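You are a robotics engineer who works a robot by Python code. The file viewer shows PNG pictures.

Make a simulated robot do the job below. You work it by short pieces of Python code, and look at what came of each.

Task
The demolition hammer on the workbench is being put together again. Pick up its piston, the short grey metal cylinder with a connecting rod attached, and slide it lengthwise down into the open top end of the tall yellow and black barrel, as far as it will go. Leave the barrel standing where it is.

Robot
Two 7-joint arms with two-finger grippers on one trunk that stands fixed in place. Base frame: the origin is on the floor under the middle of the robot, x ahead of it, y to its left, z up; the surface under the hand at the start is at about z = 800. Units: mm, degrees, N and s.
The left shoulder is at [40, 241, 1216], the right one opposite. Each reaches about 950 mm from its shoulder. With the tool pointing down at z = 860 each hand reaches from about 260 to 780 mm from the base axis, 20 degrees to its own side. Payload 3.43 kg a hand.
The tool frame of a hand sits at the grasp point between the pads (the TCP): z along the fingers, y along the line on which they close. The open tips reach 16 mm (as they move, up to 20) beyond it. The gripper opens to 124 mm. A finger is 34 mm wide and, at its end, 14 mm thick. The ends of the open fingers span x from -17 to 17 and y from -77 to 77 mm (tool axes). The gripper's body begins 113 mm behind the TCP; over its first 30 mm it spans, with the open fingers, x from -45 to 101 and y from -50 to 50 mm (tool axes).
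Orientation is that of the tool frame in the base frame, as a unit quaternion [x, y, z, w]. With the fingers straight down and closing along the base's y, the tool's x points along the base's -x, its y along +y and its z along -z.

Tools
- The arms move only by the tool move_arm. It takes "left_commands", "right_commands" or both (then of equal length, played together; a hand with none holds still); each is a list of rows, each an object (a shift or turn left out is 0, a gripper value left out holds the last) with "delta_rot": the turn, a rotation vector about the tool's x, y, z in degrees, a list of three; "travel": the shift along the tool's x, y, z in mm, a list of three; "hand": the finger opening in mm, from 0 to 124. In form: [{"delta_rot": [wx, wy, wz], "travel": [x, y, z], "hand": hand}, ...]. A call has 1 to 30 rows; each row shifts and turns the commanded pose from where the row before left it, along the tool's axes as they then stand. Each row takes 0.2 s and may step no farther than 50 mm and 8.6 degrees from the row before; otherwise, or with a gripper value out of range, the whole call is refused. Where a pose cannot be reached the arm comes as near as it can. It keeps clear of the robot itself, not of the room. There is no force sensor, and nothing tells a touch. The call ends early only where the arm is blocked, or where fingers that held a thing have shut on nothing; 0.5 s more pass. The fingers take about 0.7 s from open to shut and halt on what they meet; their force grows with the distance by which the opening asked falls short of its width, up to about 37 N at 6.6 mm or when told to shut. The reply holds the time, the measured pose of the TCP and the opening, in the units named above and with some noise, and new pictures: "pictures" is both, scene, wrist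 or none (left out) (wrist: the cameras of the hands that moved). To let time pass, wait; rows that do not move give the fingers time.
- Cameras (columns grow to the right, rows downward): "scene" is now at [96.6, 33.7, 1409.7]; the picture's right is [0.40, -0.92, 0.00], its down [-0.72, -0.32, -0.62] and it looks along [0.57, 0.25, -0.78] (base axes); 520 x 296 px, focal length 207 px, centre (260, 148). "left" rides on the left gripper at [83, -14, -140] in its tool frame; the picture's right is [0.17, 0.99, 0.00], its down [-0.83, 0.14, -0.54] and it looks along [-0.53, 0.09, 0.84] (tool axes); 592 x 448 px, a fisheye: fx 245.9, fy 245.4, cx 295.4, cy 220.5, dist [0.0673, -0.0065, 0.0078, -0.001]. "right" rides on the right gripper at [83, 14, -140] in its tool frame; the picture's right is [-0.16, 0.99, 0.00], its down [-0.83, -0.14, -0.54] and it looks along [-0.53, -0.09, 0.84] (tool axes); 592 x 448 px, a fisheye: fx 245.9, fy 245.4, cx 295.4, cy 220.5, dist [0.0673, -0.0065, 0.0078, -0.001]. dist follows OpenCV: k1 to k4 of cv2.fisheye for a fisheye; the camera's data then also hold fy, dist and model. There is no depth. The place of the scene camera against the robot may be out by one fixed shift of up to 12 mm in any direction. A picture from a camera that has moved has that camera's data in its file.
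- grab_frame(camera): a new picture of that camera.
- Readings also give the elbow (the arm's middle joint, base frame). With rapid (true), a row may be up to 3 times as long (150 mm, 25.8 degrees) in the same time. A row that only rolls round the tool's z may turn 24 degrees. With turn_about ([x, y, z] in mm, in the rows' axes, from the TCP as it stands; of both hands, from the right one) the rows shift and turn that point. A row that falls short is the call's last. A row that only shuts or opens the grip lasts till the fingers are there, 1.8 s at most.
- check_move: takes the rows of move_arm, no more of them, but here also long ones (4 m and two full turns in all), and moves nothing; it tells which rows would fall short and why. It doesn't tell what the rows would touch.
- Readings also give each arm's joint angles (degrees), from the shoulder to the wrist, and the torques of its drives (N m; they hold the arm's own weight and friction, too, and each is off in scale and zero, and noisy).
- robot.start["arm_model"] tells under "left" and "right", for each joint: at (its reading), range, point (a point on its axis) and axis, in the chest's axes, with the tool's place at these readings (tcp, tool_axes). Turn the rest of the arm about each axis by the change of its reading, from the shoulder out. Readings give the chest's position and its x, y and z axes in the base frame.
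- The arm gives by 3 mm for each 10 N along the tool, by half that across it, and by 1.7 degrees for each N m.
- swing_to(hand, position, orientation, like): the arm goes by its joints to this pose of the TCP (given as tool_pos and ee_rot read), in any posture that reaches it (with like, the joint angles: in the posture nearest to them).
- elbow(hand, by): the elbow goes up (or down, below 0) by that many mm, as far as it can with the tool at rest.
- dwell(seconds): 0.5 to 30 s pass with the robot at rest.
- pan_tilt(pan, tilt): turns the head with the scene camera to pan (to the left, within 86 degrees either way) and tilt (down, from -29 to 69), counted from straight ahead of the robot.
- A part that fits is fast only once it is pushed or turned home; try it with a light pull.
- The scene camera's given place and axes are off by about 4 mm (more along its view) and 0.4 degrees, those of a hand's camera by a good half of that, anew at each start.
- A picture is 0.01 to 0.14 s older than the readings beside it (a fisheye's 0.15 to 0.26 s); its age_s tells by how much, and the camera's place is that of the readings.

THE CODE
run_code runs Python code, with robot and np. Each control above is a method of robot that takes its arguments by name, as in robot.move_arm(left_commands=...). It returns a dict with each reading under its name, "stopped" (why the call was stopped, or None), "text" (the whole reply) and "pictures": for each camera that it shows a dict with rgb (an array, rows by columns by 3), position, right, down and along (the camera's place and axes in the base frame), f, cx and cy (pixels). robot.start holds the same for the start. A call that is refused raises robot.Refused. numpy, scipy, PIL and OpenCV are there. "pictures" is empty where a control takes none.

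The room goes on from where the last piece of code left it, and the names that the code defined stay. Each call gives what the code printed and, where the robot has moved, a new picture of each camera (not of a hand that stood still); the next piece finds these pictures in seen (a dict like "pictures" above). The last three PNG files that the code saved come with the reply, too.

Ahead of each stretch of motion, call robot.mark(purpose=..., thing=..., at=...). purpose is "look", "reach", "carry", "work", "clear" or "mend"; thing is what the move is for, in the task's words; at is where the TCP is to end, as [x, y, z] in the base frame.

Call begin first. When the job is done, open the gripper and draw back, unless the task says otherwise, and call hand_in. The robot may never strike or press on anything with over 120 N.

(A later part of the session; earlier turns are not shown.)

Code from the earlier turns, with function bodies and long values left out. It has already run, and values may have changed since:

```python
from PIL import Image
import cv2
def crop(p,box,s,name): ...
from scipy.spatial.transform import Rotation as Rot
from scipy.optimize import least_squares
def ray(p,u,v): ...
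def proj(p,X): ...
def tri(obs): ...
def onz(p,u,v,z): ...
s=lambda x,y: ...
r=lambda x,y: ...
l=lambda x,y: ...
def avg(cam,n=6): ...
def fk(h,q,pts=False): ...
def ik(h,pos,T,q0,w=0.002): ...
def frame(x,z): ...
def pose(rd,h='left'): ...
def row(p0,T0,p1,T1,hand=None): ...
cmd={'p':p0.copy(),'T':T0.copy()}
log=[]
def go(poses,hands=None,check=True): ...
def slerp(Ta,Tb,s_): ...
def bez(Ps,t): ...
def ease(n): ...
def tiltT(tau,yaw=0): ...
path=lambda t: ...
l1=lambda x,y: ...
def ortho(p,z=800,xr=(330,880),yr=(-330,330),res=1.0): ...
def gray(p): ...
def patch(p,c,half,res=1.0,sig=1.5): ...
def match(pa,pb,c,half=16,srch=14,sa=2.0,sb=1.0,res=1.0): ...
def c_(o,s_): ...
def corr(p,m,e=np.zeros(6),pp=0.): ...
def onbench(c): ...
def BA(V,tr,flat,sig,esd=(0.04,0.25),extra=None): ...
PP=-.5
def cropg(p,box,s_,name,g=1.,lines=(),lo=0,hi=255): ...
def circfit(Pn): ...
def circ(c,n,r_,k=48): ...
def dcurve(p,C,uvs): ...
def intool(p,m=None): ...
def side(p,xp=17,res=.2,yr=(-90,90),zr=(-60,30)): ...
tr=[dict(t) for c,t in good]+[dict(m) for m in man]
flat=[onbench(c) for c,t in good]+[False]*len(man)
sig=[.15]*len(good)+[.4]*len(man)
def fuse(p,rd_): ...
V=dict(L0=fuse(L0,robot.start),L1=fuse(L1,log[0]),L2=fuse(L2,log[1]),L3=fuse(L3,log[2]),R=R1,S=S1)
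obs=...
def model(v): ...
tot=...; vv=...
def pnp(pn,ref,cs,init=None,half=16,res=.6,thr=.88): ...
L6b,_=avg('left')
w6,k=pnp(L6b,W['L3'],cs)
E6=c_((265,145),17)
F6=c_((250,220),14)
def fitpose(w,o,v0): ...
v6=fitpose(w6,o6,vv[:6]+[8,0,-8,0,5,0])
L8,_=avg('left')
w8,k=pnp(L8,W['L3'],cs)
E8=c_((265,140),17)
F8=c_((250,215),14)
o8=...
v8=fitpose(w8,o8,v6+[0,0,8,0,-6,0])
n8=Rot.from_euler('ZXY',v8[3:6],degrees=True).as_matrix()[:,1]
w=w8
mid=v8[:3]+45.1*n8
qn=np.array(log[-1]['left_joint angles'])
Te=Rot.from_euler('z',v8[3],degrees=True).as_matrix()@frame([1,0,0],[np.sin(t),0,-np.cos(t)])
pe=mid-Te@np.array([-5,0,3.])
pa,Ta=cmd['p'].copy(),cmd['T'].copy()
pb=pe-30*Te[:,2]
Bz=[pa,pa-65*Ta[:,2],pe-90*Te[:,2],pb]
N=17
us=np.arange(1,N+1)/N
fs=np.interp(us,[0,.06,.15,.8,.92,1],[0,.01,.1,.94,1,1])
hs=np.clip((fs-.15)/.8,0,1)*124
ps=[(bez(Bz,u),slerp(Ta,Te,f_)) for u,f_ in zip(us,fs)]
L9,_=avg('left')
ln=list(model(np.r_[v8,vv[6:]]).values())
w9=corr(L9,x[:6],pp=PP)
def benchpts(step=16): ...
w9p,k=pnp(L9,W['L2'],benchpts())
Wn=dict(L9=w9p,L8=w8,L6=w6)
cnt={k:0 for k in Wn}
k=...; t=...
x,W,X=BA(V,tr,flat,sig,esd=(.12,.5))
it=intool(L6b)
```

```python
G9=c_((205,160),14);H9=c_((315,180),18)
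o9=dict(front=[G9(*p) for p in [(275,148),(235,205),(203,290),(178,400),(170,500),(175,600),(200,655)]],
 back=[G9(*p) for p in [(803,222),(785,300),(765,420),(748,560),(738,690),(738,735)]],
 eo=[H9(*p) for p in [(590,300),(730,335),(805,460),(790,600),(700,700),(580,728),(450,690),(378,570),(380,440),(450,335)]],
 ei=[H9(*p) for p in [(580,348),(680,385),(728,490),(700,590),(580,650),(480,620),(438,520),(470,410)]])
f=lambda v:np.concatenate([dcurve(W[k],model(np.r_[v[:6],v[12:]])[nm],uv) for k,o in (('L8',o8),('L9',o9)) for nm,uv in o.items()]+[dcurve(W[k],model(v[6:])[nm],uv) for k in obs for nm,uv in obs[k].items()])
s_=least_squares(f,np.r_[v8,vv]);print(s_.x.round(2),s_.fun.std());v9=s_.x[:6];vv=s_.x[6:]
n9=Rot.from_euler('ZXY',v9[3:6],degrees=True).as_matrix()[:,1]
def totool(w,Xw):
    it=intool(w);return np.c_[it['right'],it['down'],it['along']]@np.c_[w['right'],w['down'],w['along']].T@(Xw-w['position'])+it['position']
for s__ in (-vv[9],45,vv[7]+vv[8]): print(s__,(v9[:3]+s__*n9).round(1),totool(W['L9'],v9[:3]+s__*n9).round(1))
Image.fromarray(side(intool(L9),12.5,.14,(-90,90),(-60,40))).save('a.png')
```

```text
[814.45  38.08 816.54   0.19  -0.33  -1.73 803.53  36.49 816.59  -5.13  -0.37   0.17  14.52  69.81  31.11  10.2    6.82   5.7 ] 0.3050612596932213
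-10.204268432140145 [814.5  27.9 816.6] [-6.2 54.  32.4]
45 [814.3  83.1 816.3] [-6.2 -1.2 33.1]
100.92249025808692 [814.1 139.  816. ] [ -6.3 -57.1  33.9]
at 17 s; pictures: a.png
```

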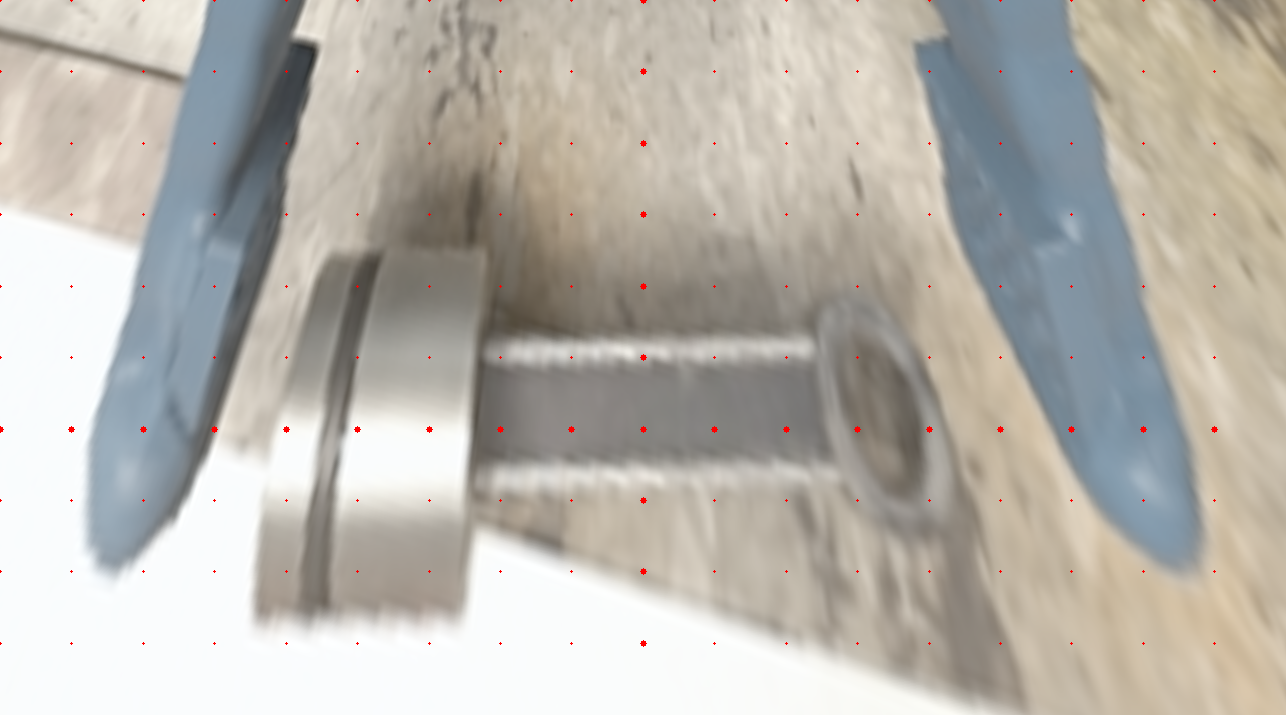

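```python
def relmove(cur_a,cur_b,des_a,des_b):
    cur_a,cur_b,des_a,des_b=map(lambda a:np.array(a,float),(cur_a,cur_b,des_a,des_b))
    u=des_b-des_a;u/=np.linalg.norm(u);v_=cur_b-cur_a;v_/=np.linalg.norm(v_)
    cr=np.cross(u,v_);Rd=Rot.from_rotvec(cr/max(np.linalg.norm(cr),1e-9)*np.arctan2(np.linalg.norm(cr),u@v_)).as_matrix()
    td=(cur_a+cur_b)/2-Rd@(des_a+des_b)/2
    return cmd['p']+cmd['T']@td,cmd['T']@Rd
pe,Te=relmove([-6.2,54,32.4],[-6.3,-57.1,33.9],[-8,55.5,3.9],[-8,-55.4,10.7])
pa,Ta=cmd['p'].copy(),cmd['T'].copy()
print(pe,Te.round(3))
robot.mark(purpose='reach',thing='piston',at=pe.round(1).tolist())
rd=go([(pa+(pe-pa)*t,slerp(Ta,Te,t)) for t in (.2,.5,.75,.92,1)])
L10,_=avg('left')
ZB=801.7
def bp(): return [c+[0,0,ZB-799.76] for c in benchpts(12)]
w10,k=pnp(L10,W['L9'],bp());print(k)
for s__ in (-vv[9],45,vv[7]+vv[8]): print(s__,totool(w10,v9[:3]+s__*n9).round(1))
ln=list(model(np.r_[v9,vv[6:]]).values())
cropg(w10,(165,130,425,290),5,'a.png',g=.9,lines=ln)
```

```text
[818.66097341  82.8845043  824.53732712] [[ 0.866  0.036  0.499]
 [ 0.01  -0.999  0.053]
 [ 0.5   -0.041 -0.865]]
max step [7.8 0.8] stopped None t 18.8 pos [817.7  83.8 826.1] err [-1.   0.9  1.6] [-0.21  0.19 -0.28] open 123.9
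 q [73.3, -6.0, -79.6, 17.2, -140.8, 61.1, 16.0] tq [21.67, -2.55, 2.27, 1.86, -0.44, -0.42, 0.09] elbow [387.9, 173.9, 1118.8]
172
-10.204268432140145 [-8.2 54.7  3.7]
45 [-8.  -0.4  6.7]
100.92249025808692 [ -7.8 -56.3   9.6]
at 19 s; pictures: scene, left, a.png
```

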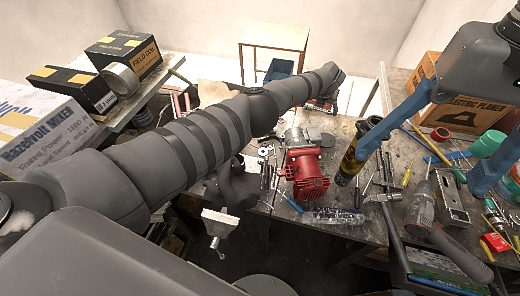

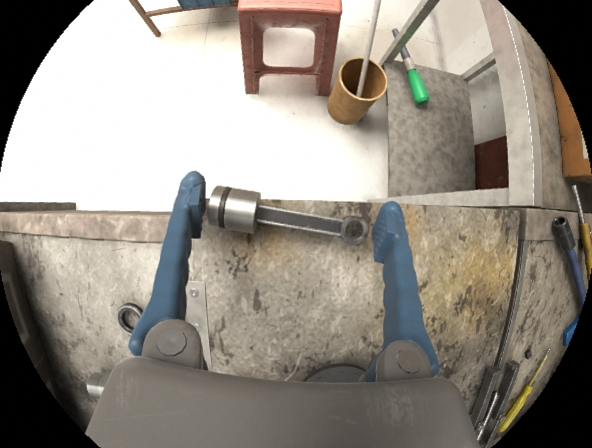

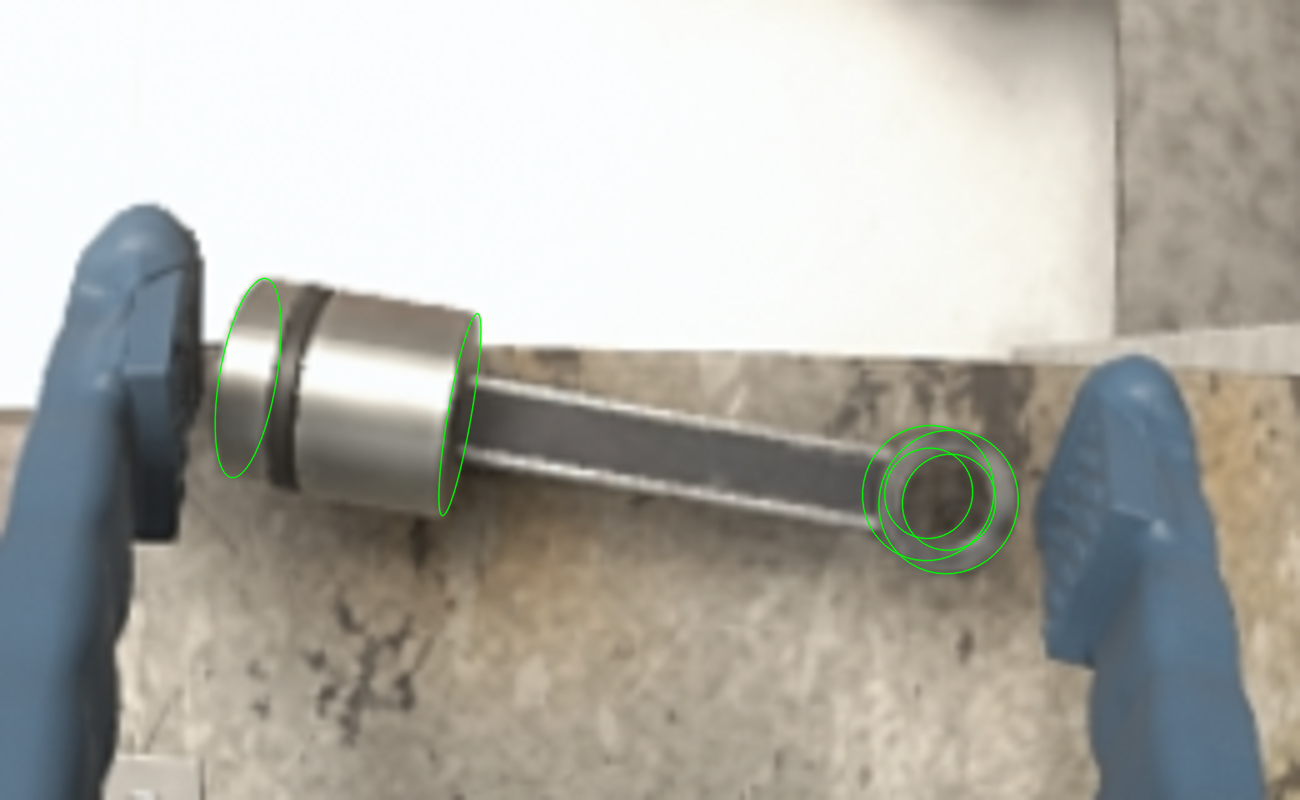

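```python
robot.mark(purpose='reach',thing='piston',at=pe.round(1).tolist())
rd=go([(pe,Te)]*3,[117,112.5,108.5])
L11,_=avg('left')
w11,k=pnp(L11,W['L9'],bp());print(k)
cropg(w11,(165,130,425,290),5,'a.png',g=.9,lines=ln)
im=ortho(W['L9'],ZB,(640,860),(-120,200),.25).astype(np.uint8)
for xx in range(640,860,20):
    for yy in range(-120,200,20): cv2.circle(im,((yy+120)*4,(xx-640)*4),4 if xx%100==0 and yy%100==0 else 1,(255,0,0),-1)
Image.fromarray(im).save('b.png')
```

```text
max step [0. 0.] stopped None t 19.7 pos [817.6  83.6 826.2] err [-1.1  0.7  1.7] [ 0.02 -0.03 -0.22] open 115.2
 q [73.3, -6.0, -79.6, 17.1, -140.9, 61.1, 16.0] tq [21.9, -2.06, 2.54, 1.78, -0.33, -0.31, 0.04] elbow [387.9, 173.9, 1118.8]
170
at 20 s; pictures: scene, left, a.png, b.png
```

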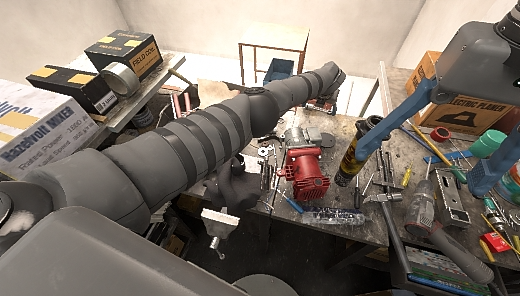

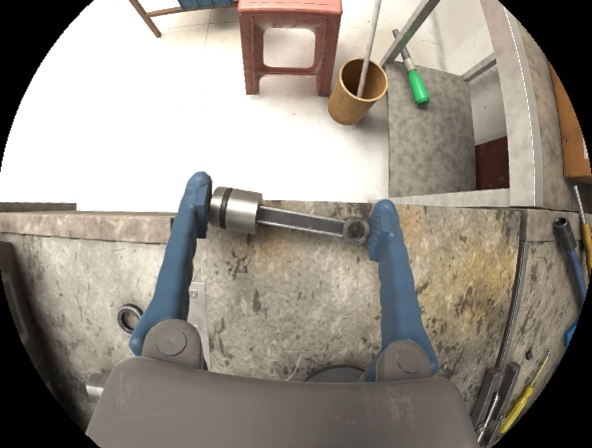

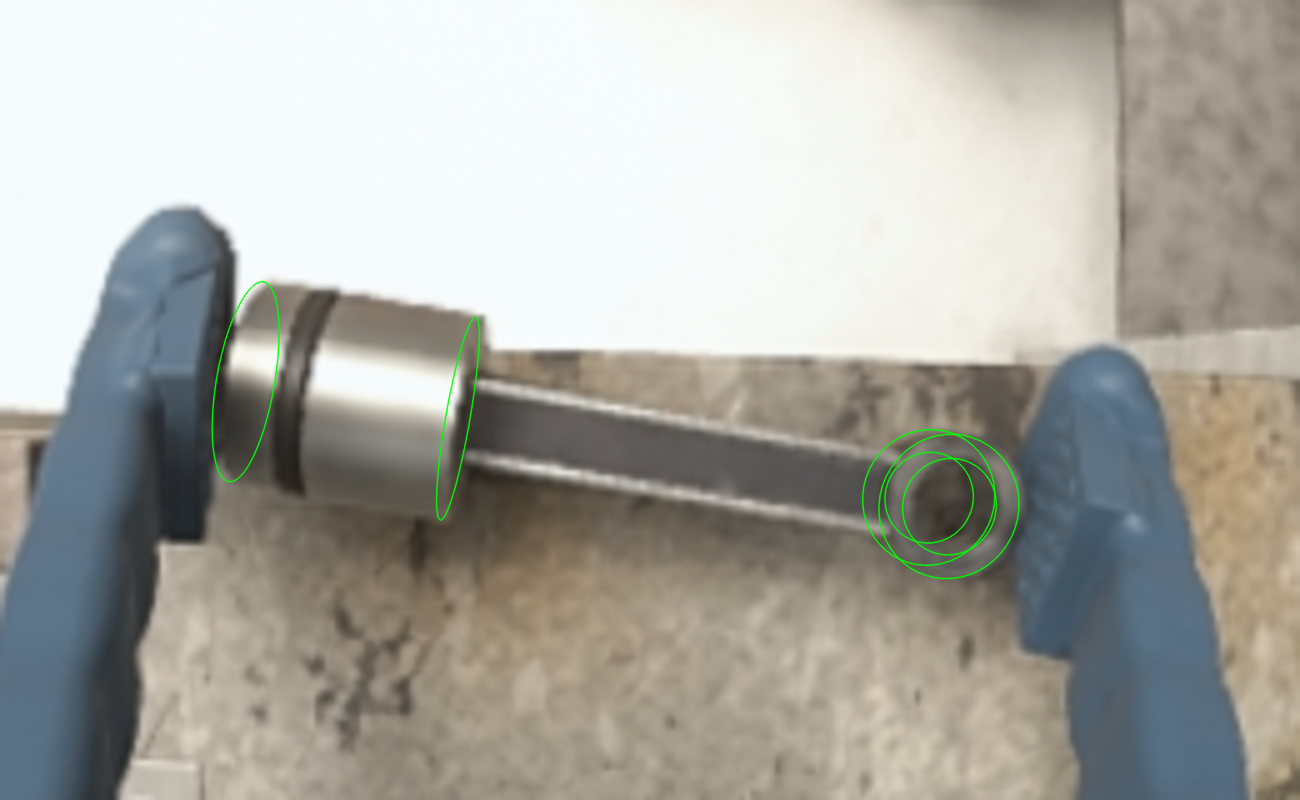

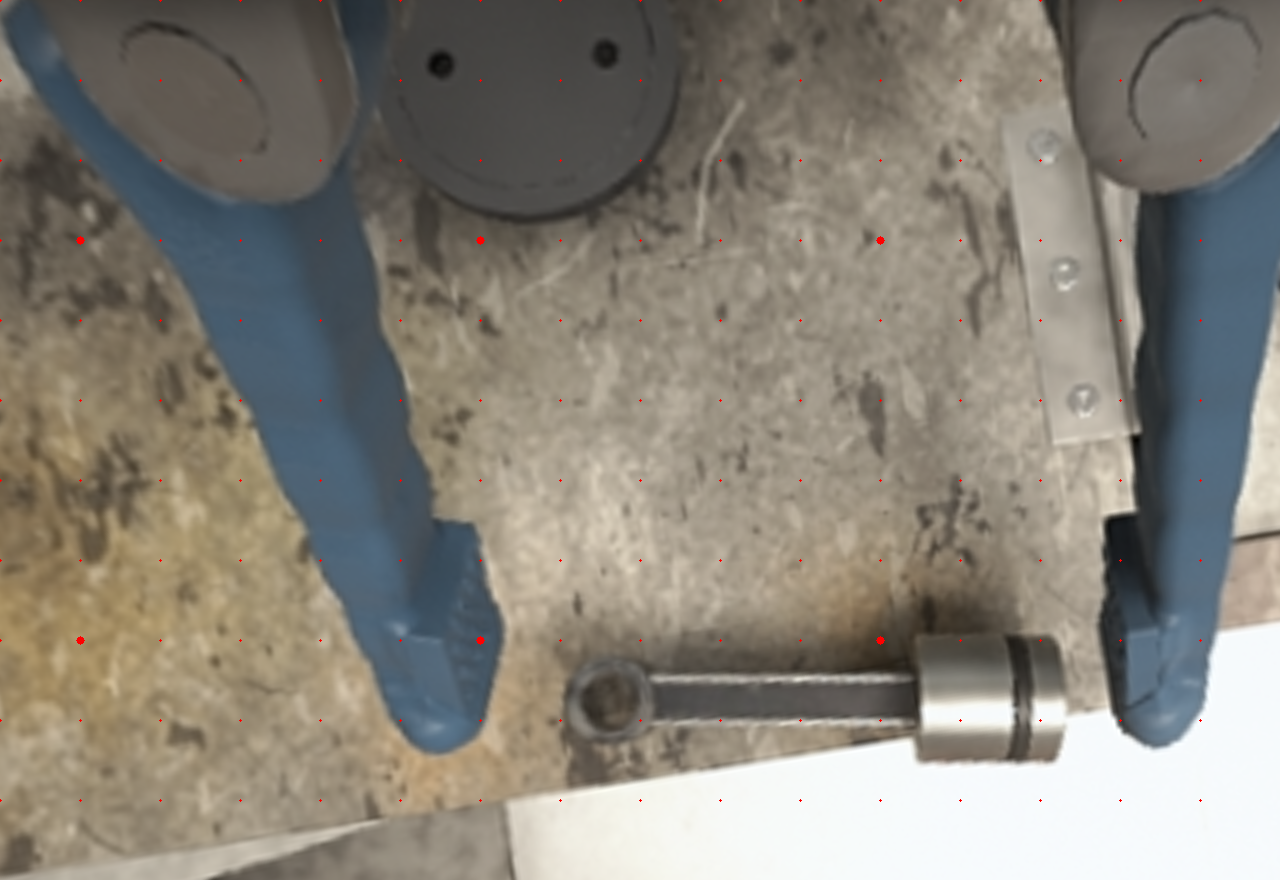

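```python
h2=c_((0,0),2)
hs_=[]
for a,b in (((884,512),(525,298)),((885,604),(570,310)),((1047,603),(585,252)),((1058,503),(538,237)),((1000,660),(632,292))):
    t_=tri([(W['L2'],*h2(*a)),(W['L1'],*h2(*b))]);print(t_);hs_.append(t_[0])
if max(h[2] for h in hs_[:4])<888:
    pa=cmd['p'].copy();pb=pa+[-96,-7,1.5]
    robot.mark(purpose='carry',thing='piston',at=pb.round(1).tolist())
    Bz=[pa,pa+[-14,-1,18],pb+[12,1,18],pb]
    rd=go([(bez(Bz,t),Te) for t in ease(10)])
    L12,_=avg('left');S12,_=avg('scene')
    w12,k=pnp(L12,W['L9'],bp());print(k)
    A11=np.c_[w11['right'],w11['down'],w11['along']];A12=np.c_[w12['right'],w12['down'],w12['along']]
    mv=lambda X_:(X_+[0,-1,0]-w11['position'])@A11@A12.T+w12['position']
    for s__ in (0,70,101): print((v9[:3]+s__*n9).round(1),mv(v9[:3]+s__*n9).round(1))
    cropg(w12,(165,130,425,290),5,'a.png',g=.9,lines=[mv(l_) for l_ in ln])
```

```text
(array([644. ,  58.1, 878.2]), [array([ 1.5, -1. ]), array([0.1, 0.7])])
(array([622.2,  94.4, 877.4]), [array([ 3.1, -1.7]), array([0.1, 1.6])])
(array([571.3,  63.6, 881.4]), [array([-0.4,  0.3]), array([-0.1, -0.2])])
(array([592.7,  28.1, 880. ]), [array([ 0.1, -0.1]), array([0., 0.])])
(array([564.2, 109.8, 873. ]), [array([-6.9,  4.4]), array([-0.7, -4.1])])
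max step [16.2  0. ] stopped stopped in row 9 (left hand): the held thing left the tool; the commanded pose is now the measured one t 21.9 pos [725.8  77.2 831.3] err [3.1 1.3 5.3] [ 0.07 -0.39  0.02] open 107.0
 q [76.4, 15.3, -96.5, 68.1, -149.1, 74.4, 45.8] tq [19.54, 0.78, 9.41, 0.98, -0.62, -0.19, 0.13] elbow [392.2, 306.7, 1127.6]
155
[814.5  38.1 816.5] [726.2  31.5 822.8]
[814.2 108.1 816.1] [725.7 101.5 822.6]
[814.1 139.1 816. ] [725.5 132.5 822.5]
at 22 s; pictures: scene, left, a.png
```

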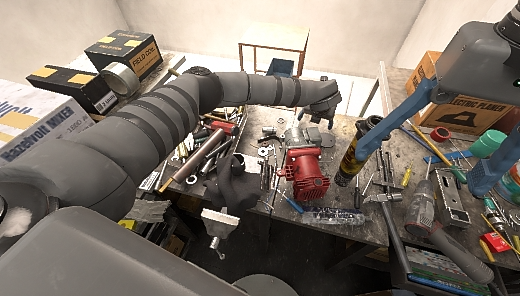

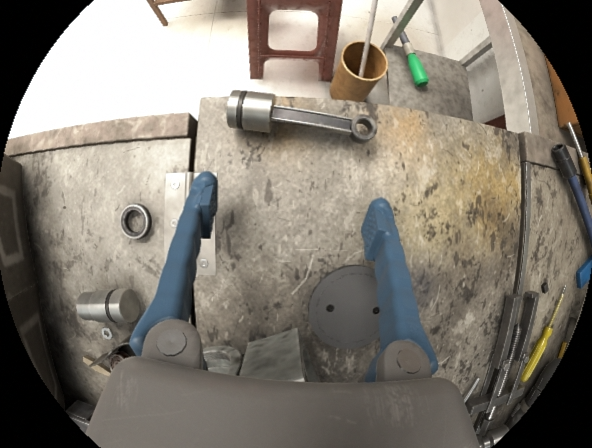

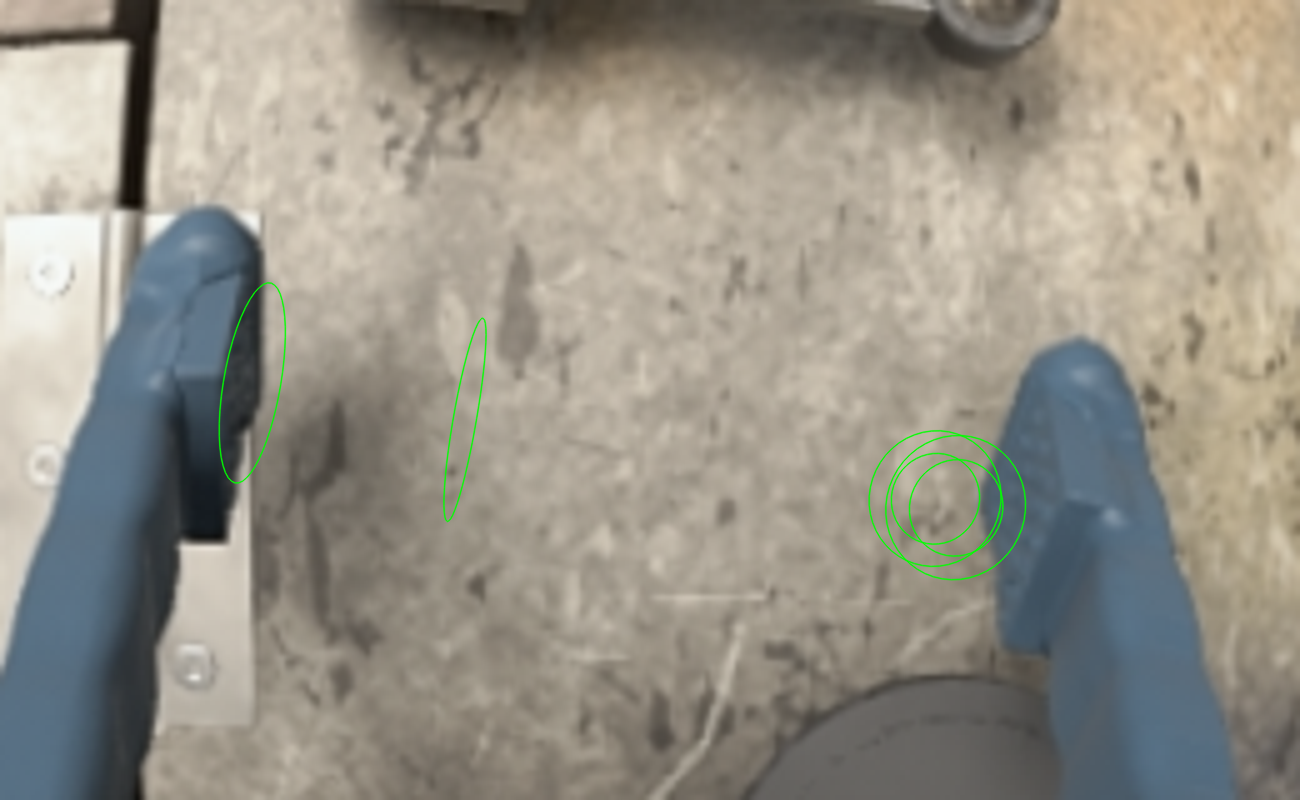

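```python
print(rd['text'])
cmd['p'],cmd['T']=pose(rd)
cropg(w12,(215,80,305,145),14,'a.png',g=.9)
cropg(w12,(325,100,395,155),16,'b.png',g=1)
cropg(w12,(205,70,405,170),6,'c.png',g=1,lines=ln)
```

```text
t: 21.9
left_tool_pos: [725.8, 77.2, 831.3]
left_ee_rot: [0.965, 0.012, 0.262, -0.025]
left_opening: 107.0
left_joint angles: [76.4, 15.3, -96.5, 68.1, -149.1, 74.4, 45.8]
left_joint torques: [19.54, 0.78, 9.41, 0.98, -0.62, -0.19, 0.13]
left_elbow: [392.2, 306.7, 1127.6]
right_tool_pos: [326.7, -94.3, 1177.2]
right_ee_rot: [-0.013, 1.0, 0.0, 0.0]
right_opening: 124.0
right_joint angles: [109.5, 33.1, -72.3, 124.3, -106.0, 128.9, -130.5]
right_joint torques: [16.59, -1.77, 5.83, -3.69, -0.16, 0.2, 0.05]
right_elbow: [342.6, -415.0, 1334.2]
left joints allow a turn about the tool's z of: [240.0, -130.0]
chest position: [-0.8, -0.4, 1215.2]
chest axes: [[1.0, 0.0, 0.0], [0.0, 1.0, 0.0], [0.0, 0.0, 1.0]]
head pan, tilt: [23.7, 51.6]
stopped in row 9 (left hand): the held thing left the tool; the commanded pose is now the measured one
at 22 s; pictures: a.png, b.png, c.png
```

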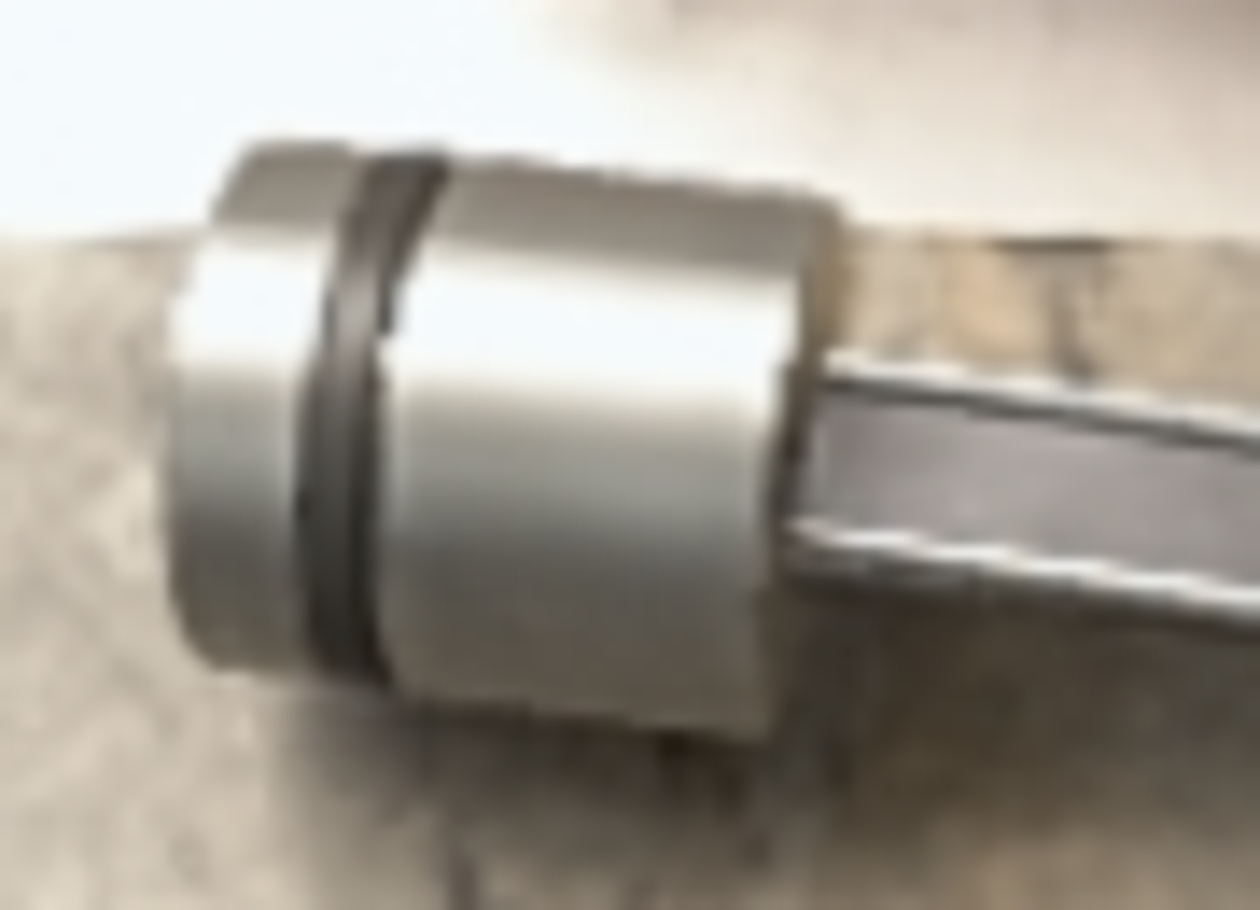

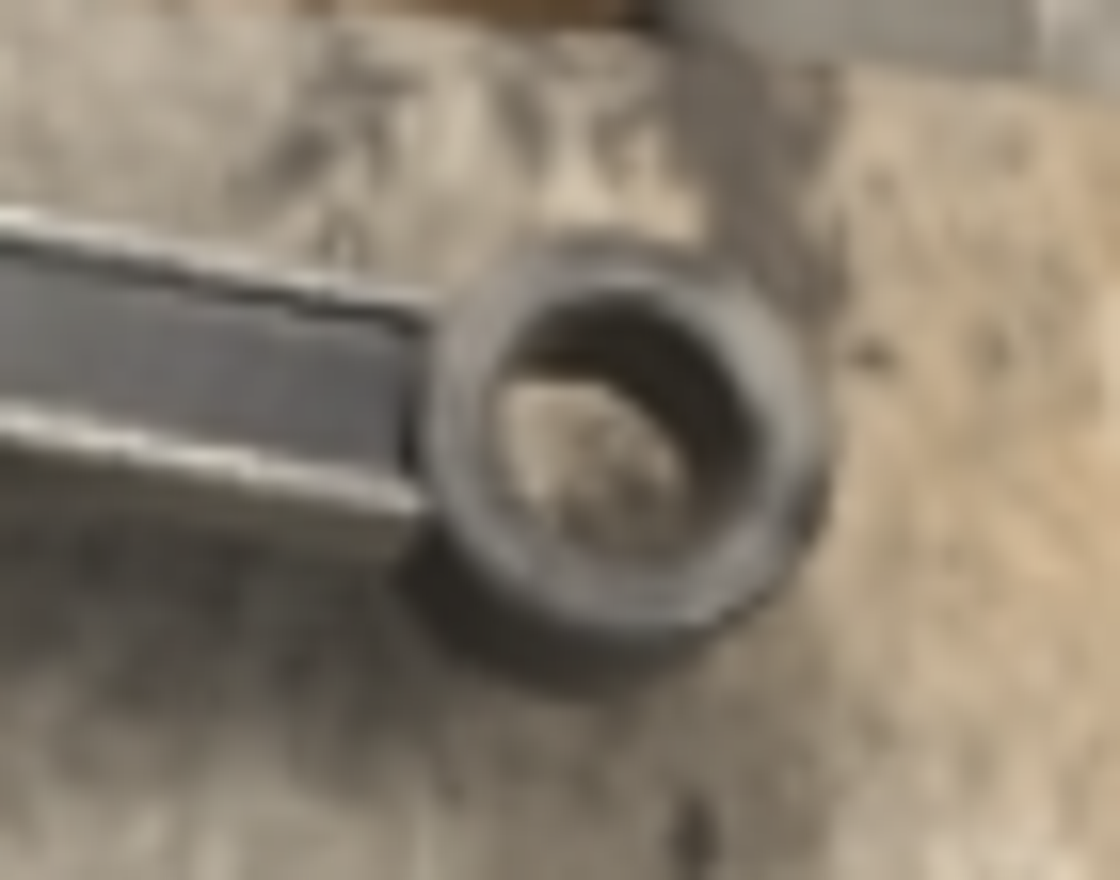

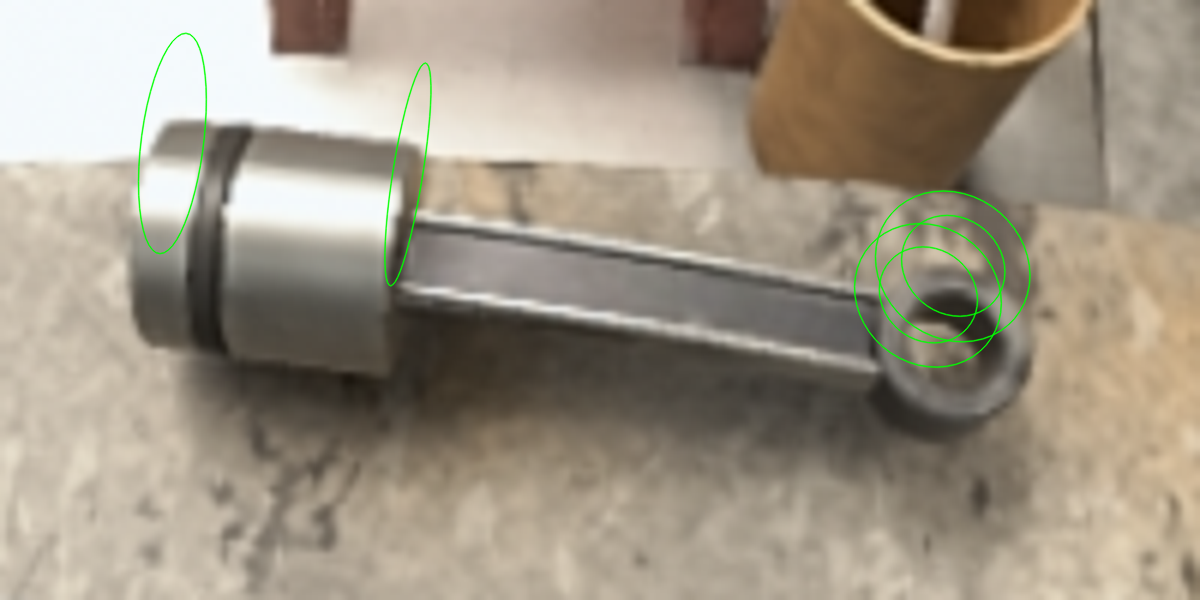

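```python
G12=c_((215,80),14);H12=c_((325,100),16)
o12=dict(front=[G12(*p) for p in [(255,140),(212,205),(178,300),(165,420),(163,530),(178,620),(215,668)]],
 back=[G12(*p) for p in [(825,198),(800,270),(778,400),(762,540),(762,720),(850,240),(838,330)]],
 eo=[H12(*p) for p in [(600,230),(720,262),(800,345),(832,460),(790,575),(650,632),(530,590),(440,490),(418,400),(455,295),(520,248)]],
 ei=[H12(*p) for p in [(610,290),(700,325),(760,410),(752,510),(650,572),(540,535),(490,420),(520,330)]],
 el=[H12(*p) for p in [(400,590),(470,665),(580,702),(690,665)]],eli=[H12(*p) for p in [(520,375),(600,385),(670,440),(692,500)]])
v12=fitpose(w12,o12,v9+[-12,0,0,0,0,0])
R12=Rot.from_euler('ZXY',v12[3:6],degrees=True).as_matrix();n12=R12[:,1]
for s__ in (0,70,101): print((v12[:3]+s__*n12).round(1))
def box(v,wd,th,s0=8,s1=69.8):
    Rm=Rot.from_euler('ZXY',v[3:6],degrees=True).as_matrix()
    return [np.array([v[:3]+Rm@[a*wd/2,s_,b*th/2] for s_ in np.linspace(s0,s1,8)]) for a,b in ((1,1),(-1,1),(-1,-1))]
cropg(w12,(260,90,390,155),10,'a.png',g=.8,lines=box(v12,12.4,8))
# what moved between open and gripped
im=[cropg(p_,(185,170,285,245),6,None,g=.8) for p_ in (L10,L11)];im2=[cropg(p_,(320,195,420,270),6,None,g=.8) for p_ in (L10,L11)]
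Image.fromarray(np.vstack([np.hstack(im),np.hstack(im2)])).save('b.png')
```

```text
[804.23  36.36 816.47   1.68   0.02  -0.15] res 0.25 sd [0.12 0.05 0.25 0.16 0.33 0.64]
[804.2  36.4 816.5]
[802.2 106.3 816.5]
[801.3 137.3 816.5]
at 22 s; pictures: a.png, b.png
```

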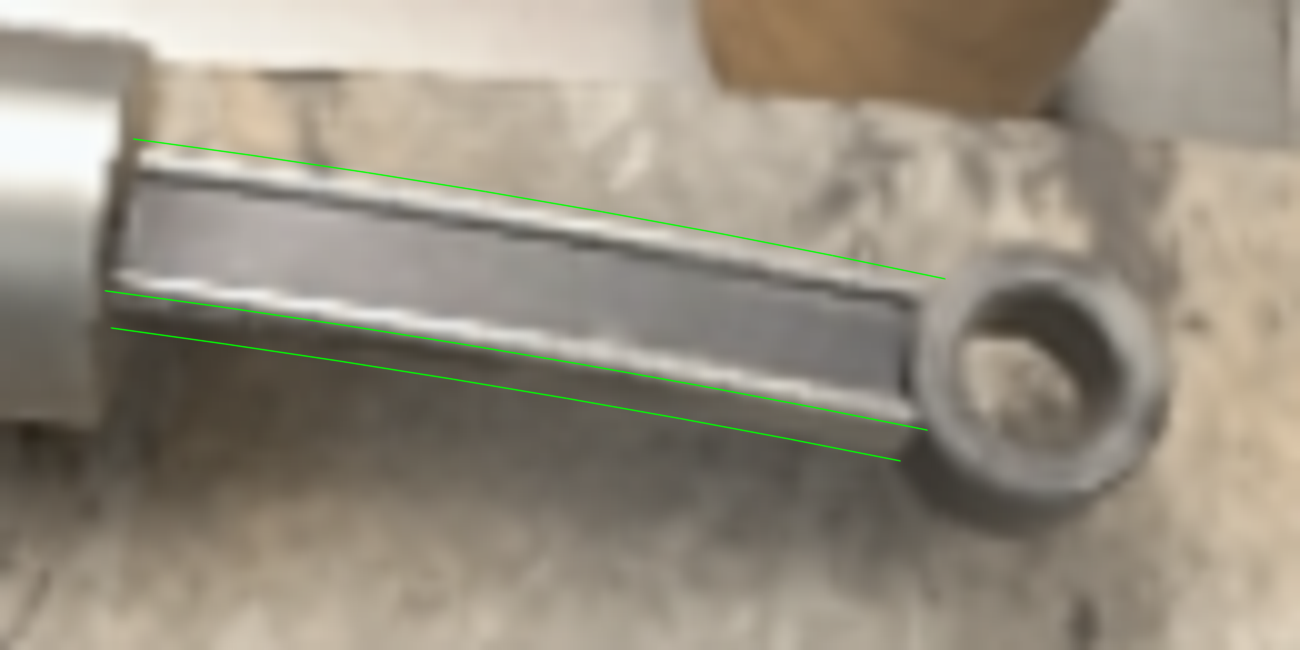

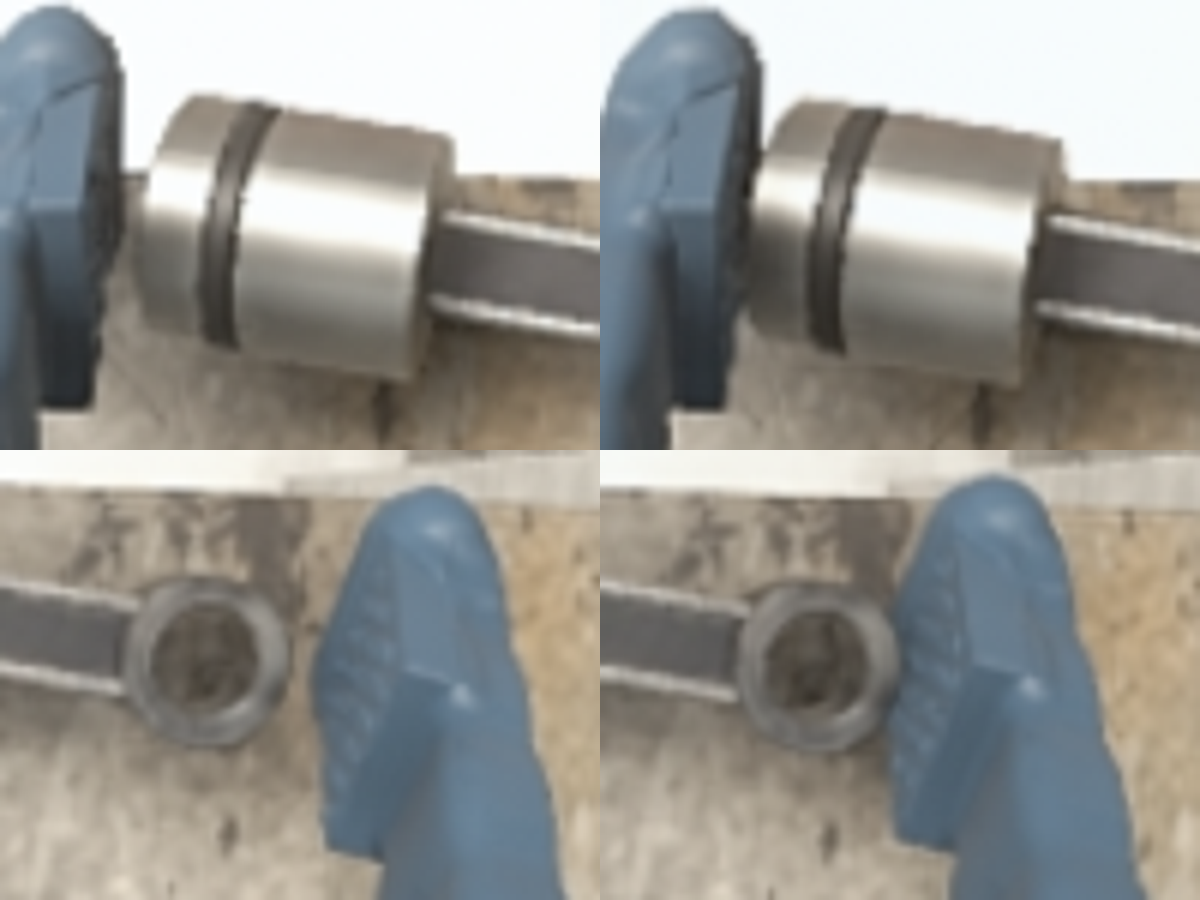

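```python
G=v12[:3]+47*n12
for tau in (22,23,24,25):
    T=tiltT(tau,v12[3]);pp=G-6.5*T[:,2]
    print(tau,ik('left',pp,T,np.array(log[4]['left_joint angles']))[0].round(0),robot.check_move(left_commands=[row(cmd['p'],cmd['T'],pp,T)])['text'][:100])
Tg=tiltT(24,v12[3]);pg=G-8.5*Tg[:,2]
pa,Ta=cmd['p'].copy(),cmd['T'].copy();pb=pg-27*Tg[:,2]
Bz=[pa,pa+[0,0,58],pg-75*Tg[:,2],pb]
N=15;us=np.arange(1,N+1)/N
fs=np.interp(us,[0,.07,.15,.82,.94,1],[0,.02,.1,.94,1,1])
hs=np.interp(us,[0,.6,1],[107,19,19])
ps=[(bez(Bz,u),slerp(Ta,Tg,f_)) for u,f_ in zip(us,fs)]
low=[]
for i,((p_,T_),h) in enumerate(zip(ps,hs)):
    h=hs[max(i-3,0)]
    cn=np.array([[a,b*(h/2+15),17] for a in(-17,17) for b in(-1,1)])@T_.T+p_;low.append(cn[:,2].min().round(0))
print(low)
robot.mark(purpose='mend',thing='piston',at=pg.round(1).tolist())
rd=go(ps,hs)
L13,_=avg('left')
def bp2(xm=755): return [c for c in bp() if not(c[1]>20 and c[0]>xm)]
w13,k=pnp(L13,W['L3'],bp2());print(k)
for s__ in (0,30,47,64,70): print(s__,totool(w13,v12[:3]+s__*n12).round(1))
ln=list(model(np.r_[v12,vv[6:]]).values())+box(v12,12,8)
cropg(w13,(220,100,370,280),7,'a.png',lines=ln)
```

```text
22 [  75.   -8.  -76.   10. -136.   66.  -84.] left hand would fall short: row 1 (row 1: the arm is stretched; short by 4.0 mm and 4.0 degrees; no 
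23 [  75.   -8.  -77.   10. -136.   66.  -84.] every row is in reach
24 [  75.   -6.  -82.   15. -132.   66.  -80.] every row is in reach
25 [  74.   -3.  -84.   22. -134.   66.  -76.] every row is in reach
[np.float64(815.0), np.float64(822.0), np.float64(827.0), np.float64(831.0), np.float64(835.0), np.float64(838.0), np.float64(841.0), np.float64(843.0), np.float64(844.0), np.float64(845.0), np.float64(844.0), np.float64(843.0), np.float64(838.0), np.float64(832.0), np.float64(823.0)]
max step [10.9  7.5] stopped None t 25.3 pos [787.8  82.  849.6] err [-0.6 -0.9  0.7] [ 0.19 -0.16 -0.23] open 18.7
 q [82.1, 3.1, -105.0, 36.7, -116.6, 65.2, -65.5] tq [21.43, -0.9, 5.52, -1.3, -0.44, -0.34, 0.17] elbow [399.7, 232.4, 1156.4]
98
0 [46.6 -0.4 38. ]
30 [16.6 -0.5 38. ]
47 [-0.4 -0.5 38.1]
64 [-17.4  -0.5  38.1]
70 [-23.4  -0.5  38.1]
at 25 s; pictures: scene, left, a.png
```

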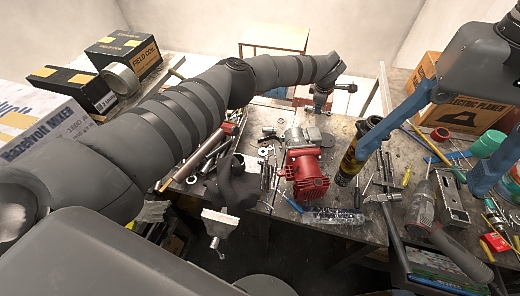

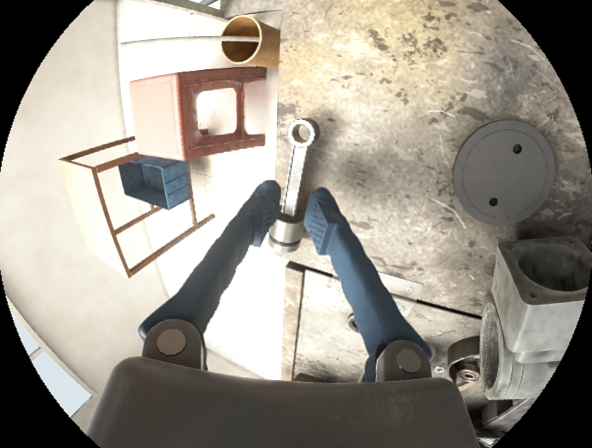

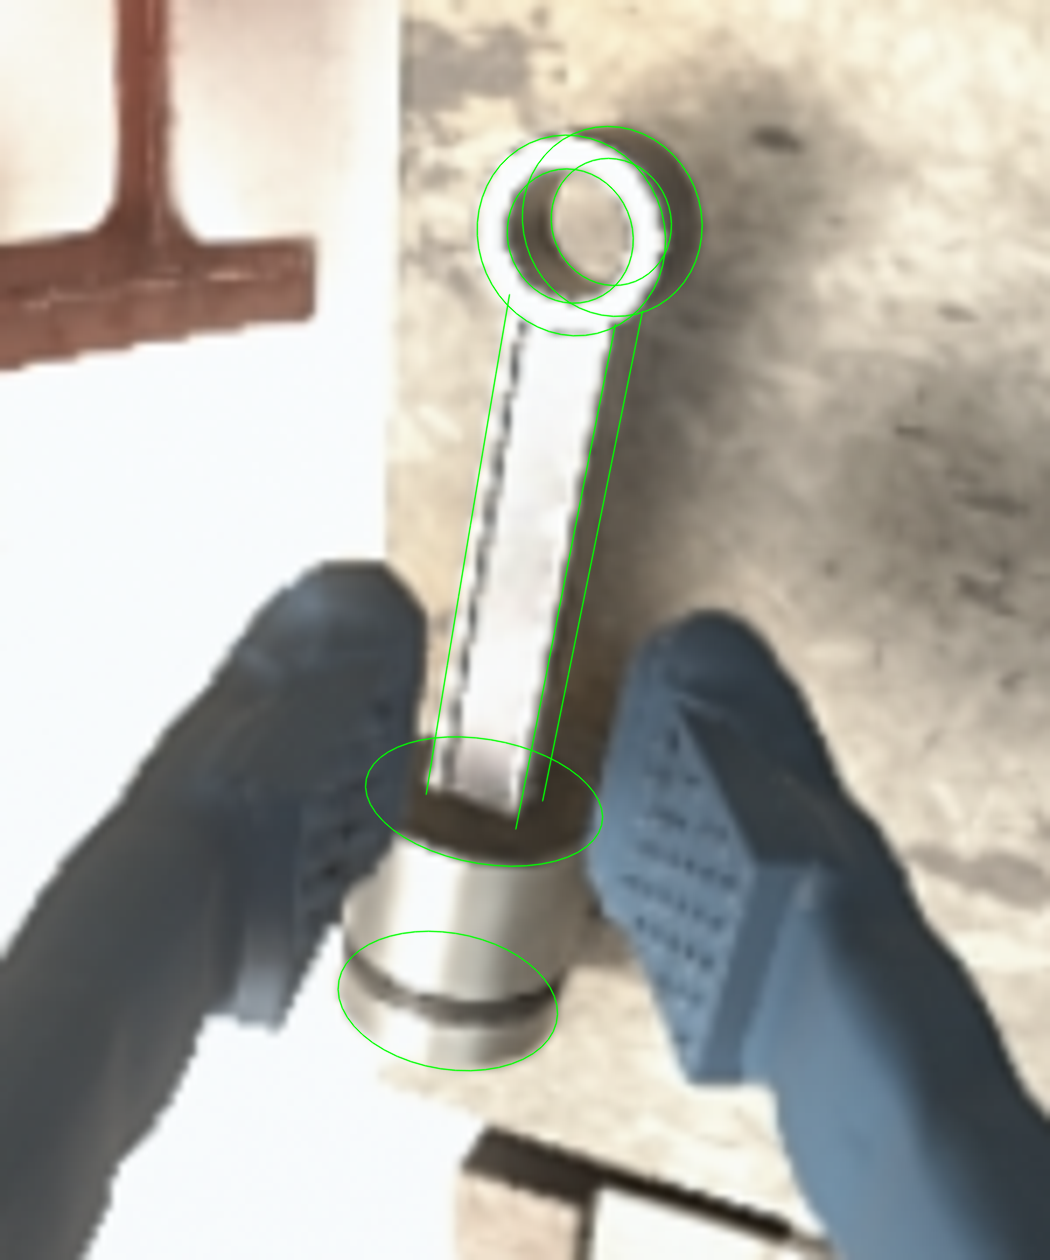

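```python
pa,Ta=cmd['p'].copy(),cmd['T'].copy()
Gc=pa+Ta@np.array([-.4,-.1,38.1])   # rod point in the command frame
Tg=tiltT(24.5,v12[3]);pg=Gc-Tg@np.array([-.4,0.3,8.6])
robot.mark(purpose='mend',thing='piston',at=pg.round(1).tolist())
rd=go([(pa+(pg-pa)*t,slerp(Ta,Tg,t)) for t in (.2,.5,.75,.92,1)])
L14,_=avg('left')
w14,k=pnp(L14,W['L3'],bp2(745));print(k)
for s__ in (0,30,47,64,70): print(s__,totool(w14,v12[:3]+s__*n12).round(1))
def toworld(w,Xt):
    it=intool(w);return np.c_[w['right'],w['down'],w['along']]@np.c_[it['right'],it['down'],it['along']].T@(np.array(Xt,float)-it['position'])+w['position']
print('tcp by vision',toworld(w14,[0,0,0]).round(1),'cmd',cmd['p'].round(1),'near tip h',toworld(w14,[0,19.5,16])[2]-ZB)
cropg(w14,(220,110,370,290),7,'a.png',lines=ln)
```

```text
max step [8.8 0.2] stopped None t 27.0 pos [799.3  81.8 823. ] err [-1.4 -1.5  0.9] [ 0.06  0.58 -0.08] open 19.3
 q [77.6, -5.0, -102.2, 18.0, -112.6, 62.6, -76.5] tq [19.89, -0.52, 2.54, -1.32, -0.33, -0.49, 0.07] elbow [392.2, 178.3, 1132.2]
86
0 [46.2 -0.5  7.7]
30 [16.2 -0.4  7.7]
47 [-0.8 -0.4  7.7]
64 [-17.8  -0.4   7.8]
70 [-23.8  -0.3   7.8]
tcp by vision [799.3  82.5 823.4] cmd [800.7  83.3 822.1] near tip h -0.9213708373928284
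at 27 s; pictures: scene, left, a.png
```

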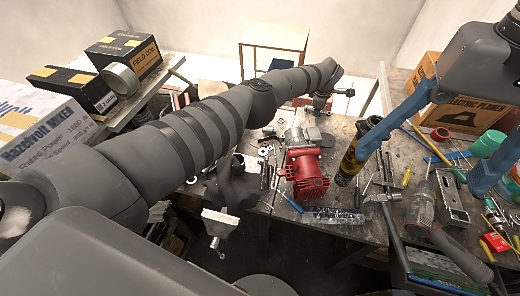

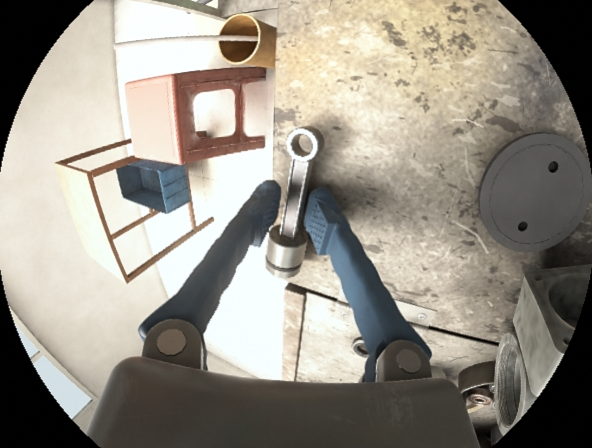

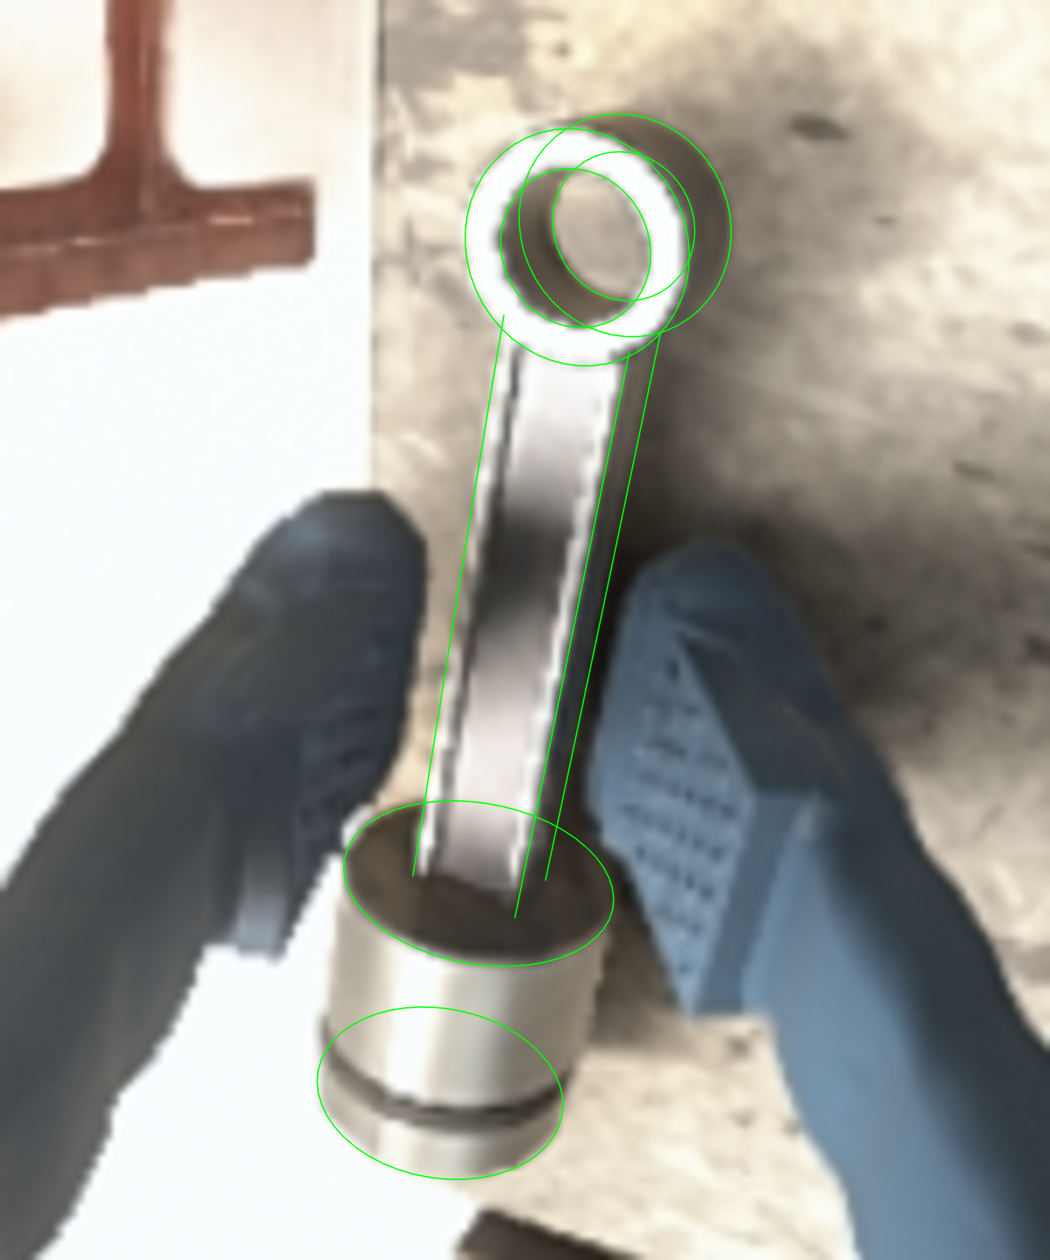

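```python
def depth(tau): t=np.radians(tau);return 17.3*np.sin(t)+9.5*np.cos(t)+7.3
pa=cmd['p'].copy();dx=np.array([np.cos(np.radians(v12[3])),np.sin(np.radians(v12[3])),0])
ps=[]
for t in ease(8):
    tau=24.5-7*t
    ps.append((pa-dx*27*t+[0,0,depth(tau)-depth(24.5)+min(1,4*t)*1.2],tiltT(tau,v12[3])))
robot.mark(purpose='mend',thing='piston',at=ps[-1][0].round(1).tolist())
rd=go(ps)
L15,_=avg('left')
w15,k=pnp(L15,W['L3'],bp2(720));print(k)
print('tcp by vision',toworld(w15,[0,0,0]).round(1),'cmd',cmd['p'].round(1),'near tip h',toworld(w15,[0,19.5,16])[2]-ZB)
cropg(w15,(220,110,370,290),7,'a.png')
```

```text
max step [4.4 1.1] stopped None t 29.1 pos [773.1  80.8 824.1] err [-0.6 -1.7  2.4] [-0.02 -0.24 -0.45] open 18.1
 q [79.0, -2.5, -103.1, 23.4, -111.4, 69.8, -78.1] tq [18.33, -0.29, 2.67, -0.28, 0.14, 0.33, 0.16] elbow [397.1, 194.2, 1139.8]
66
tcp by vision [774.3  82.  822.1] cmd [773.7  82.5 821.7] near tip h -0.8515726749000123
at 29 s; pictures: scene, left, a.png
```

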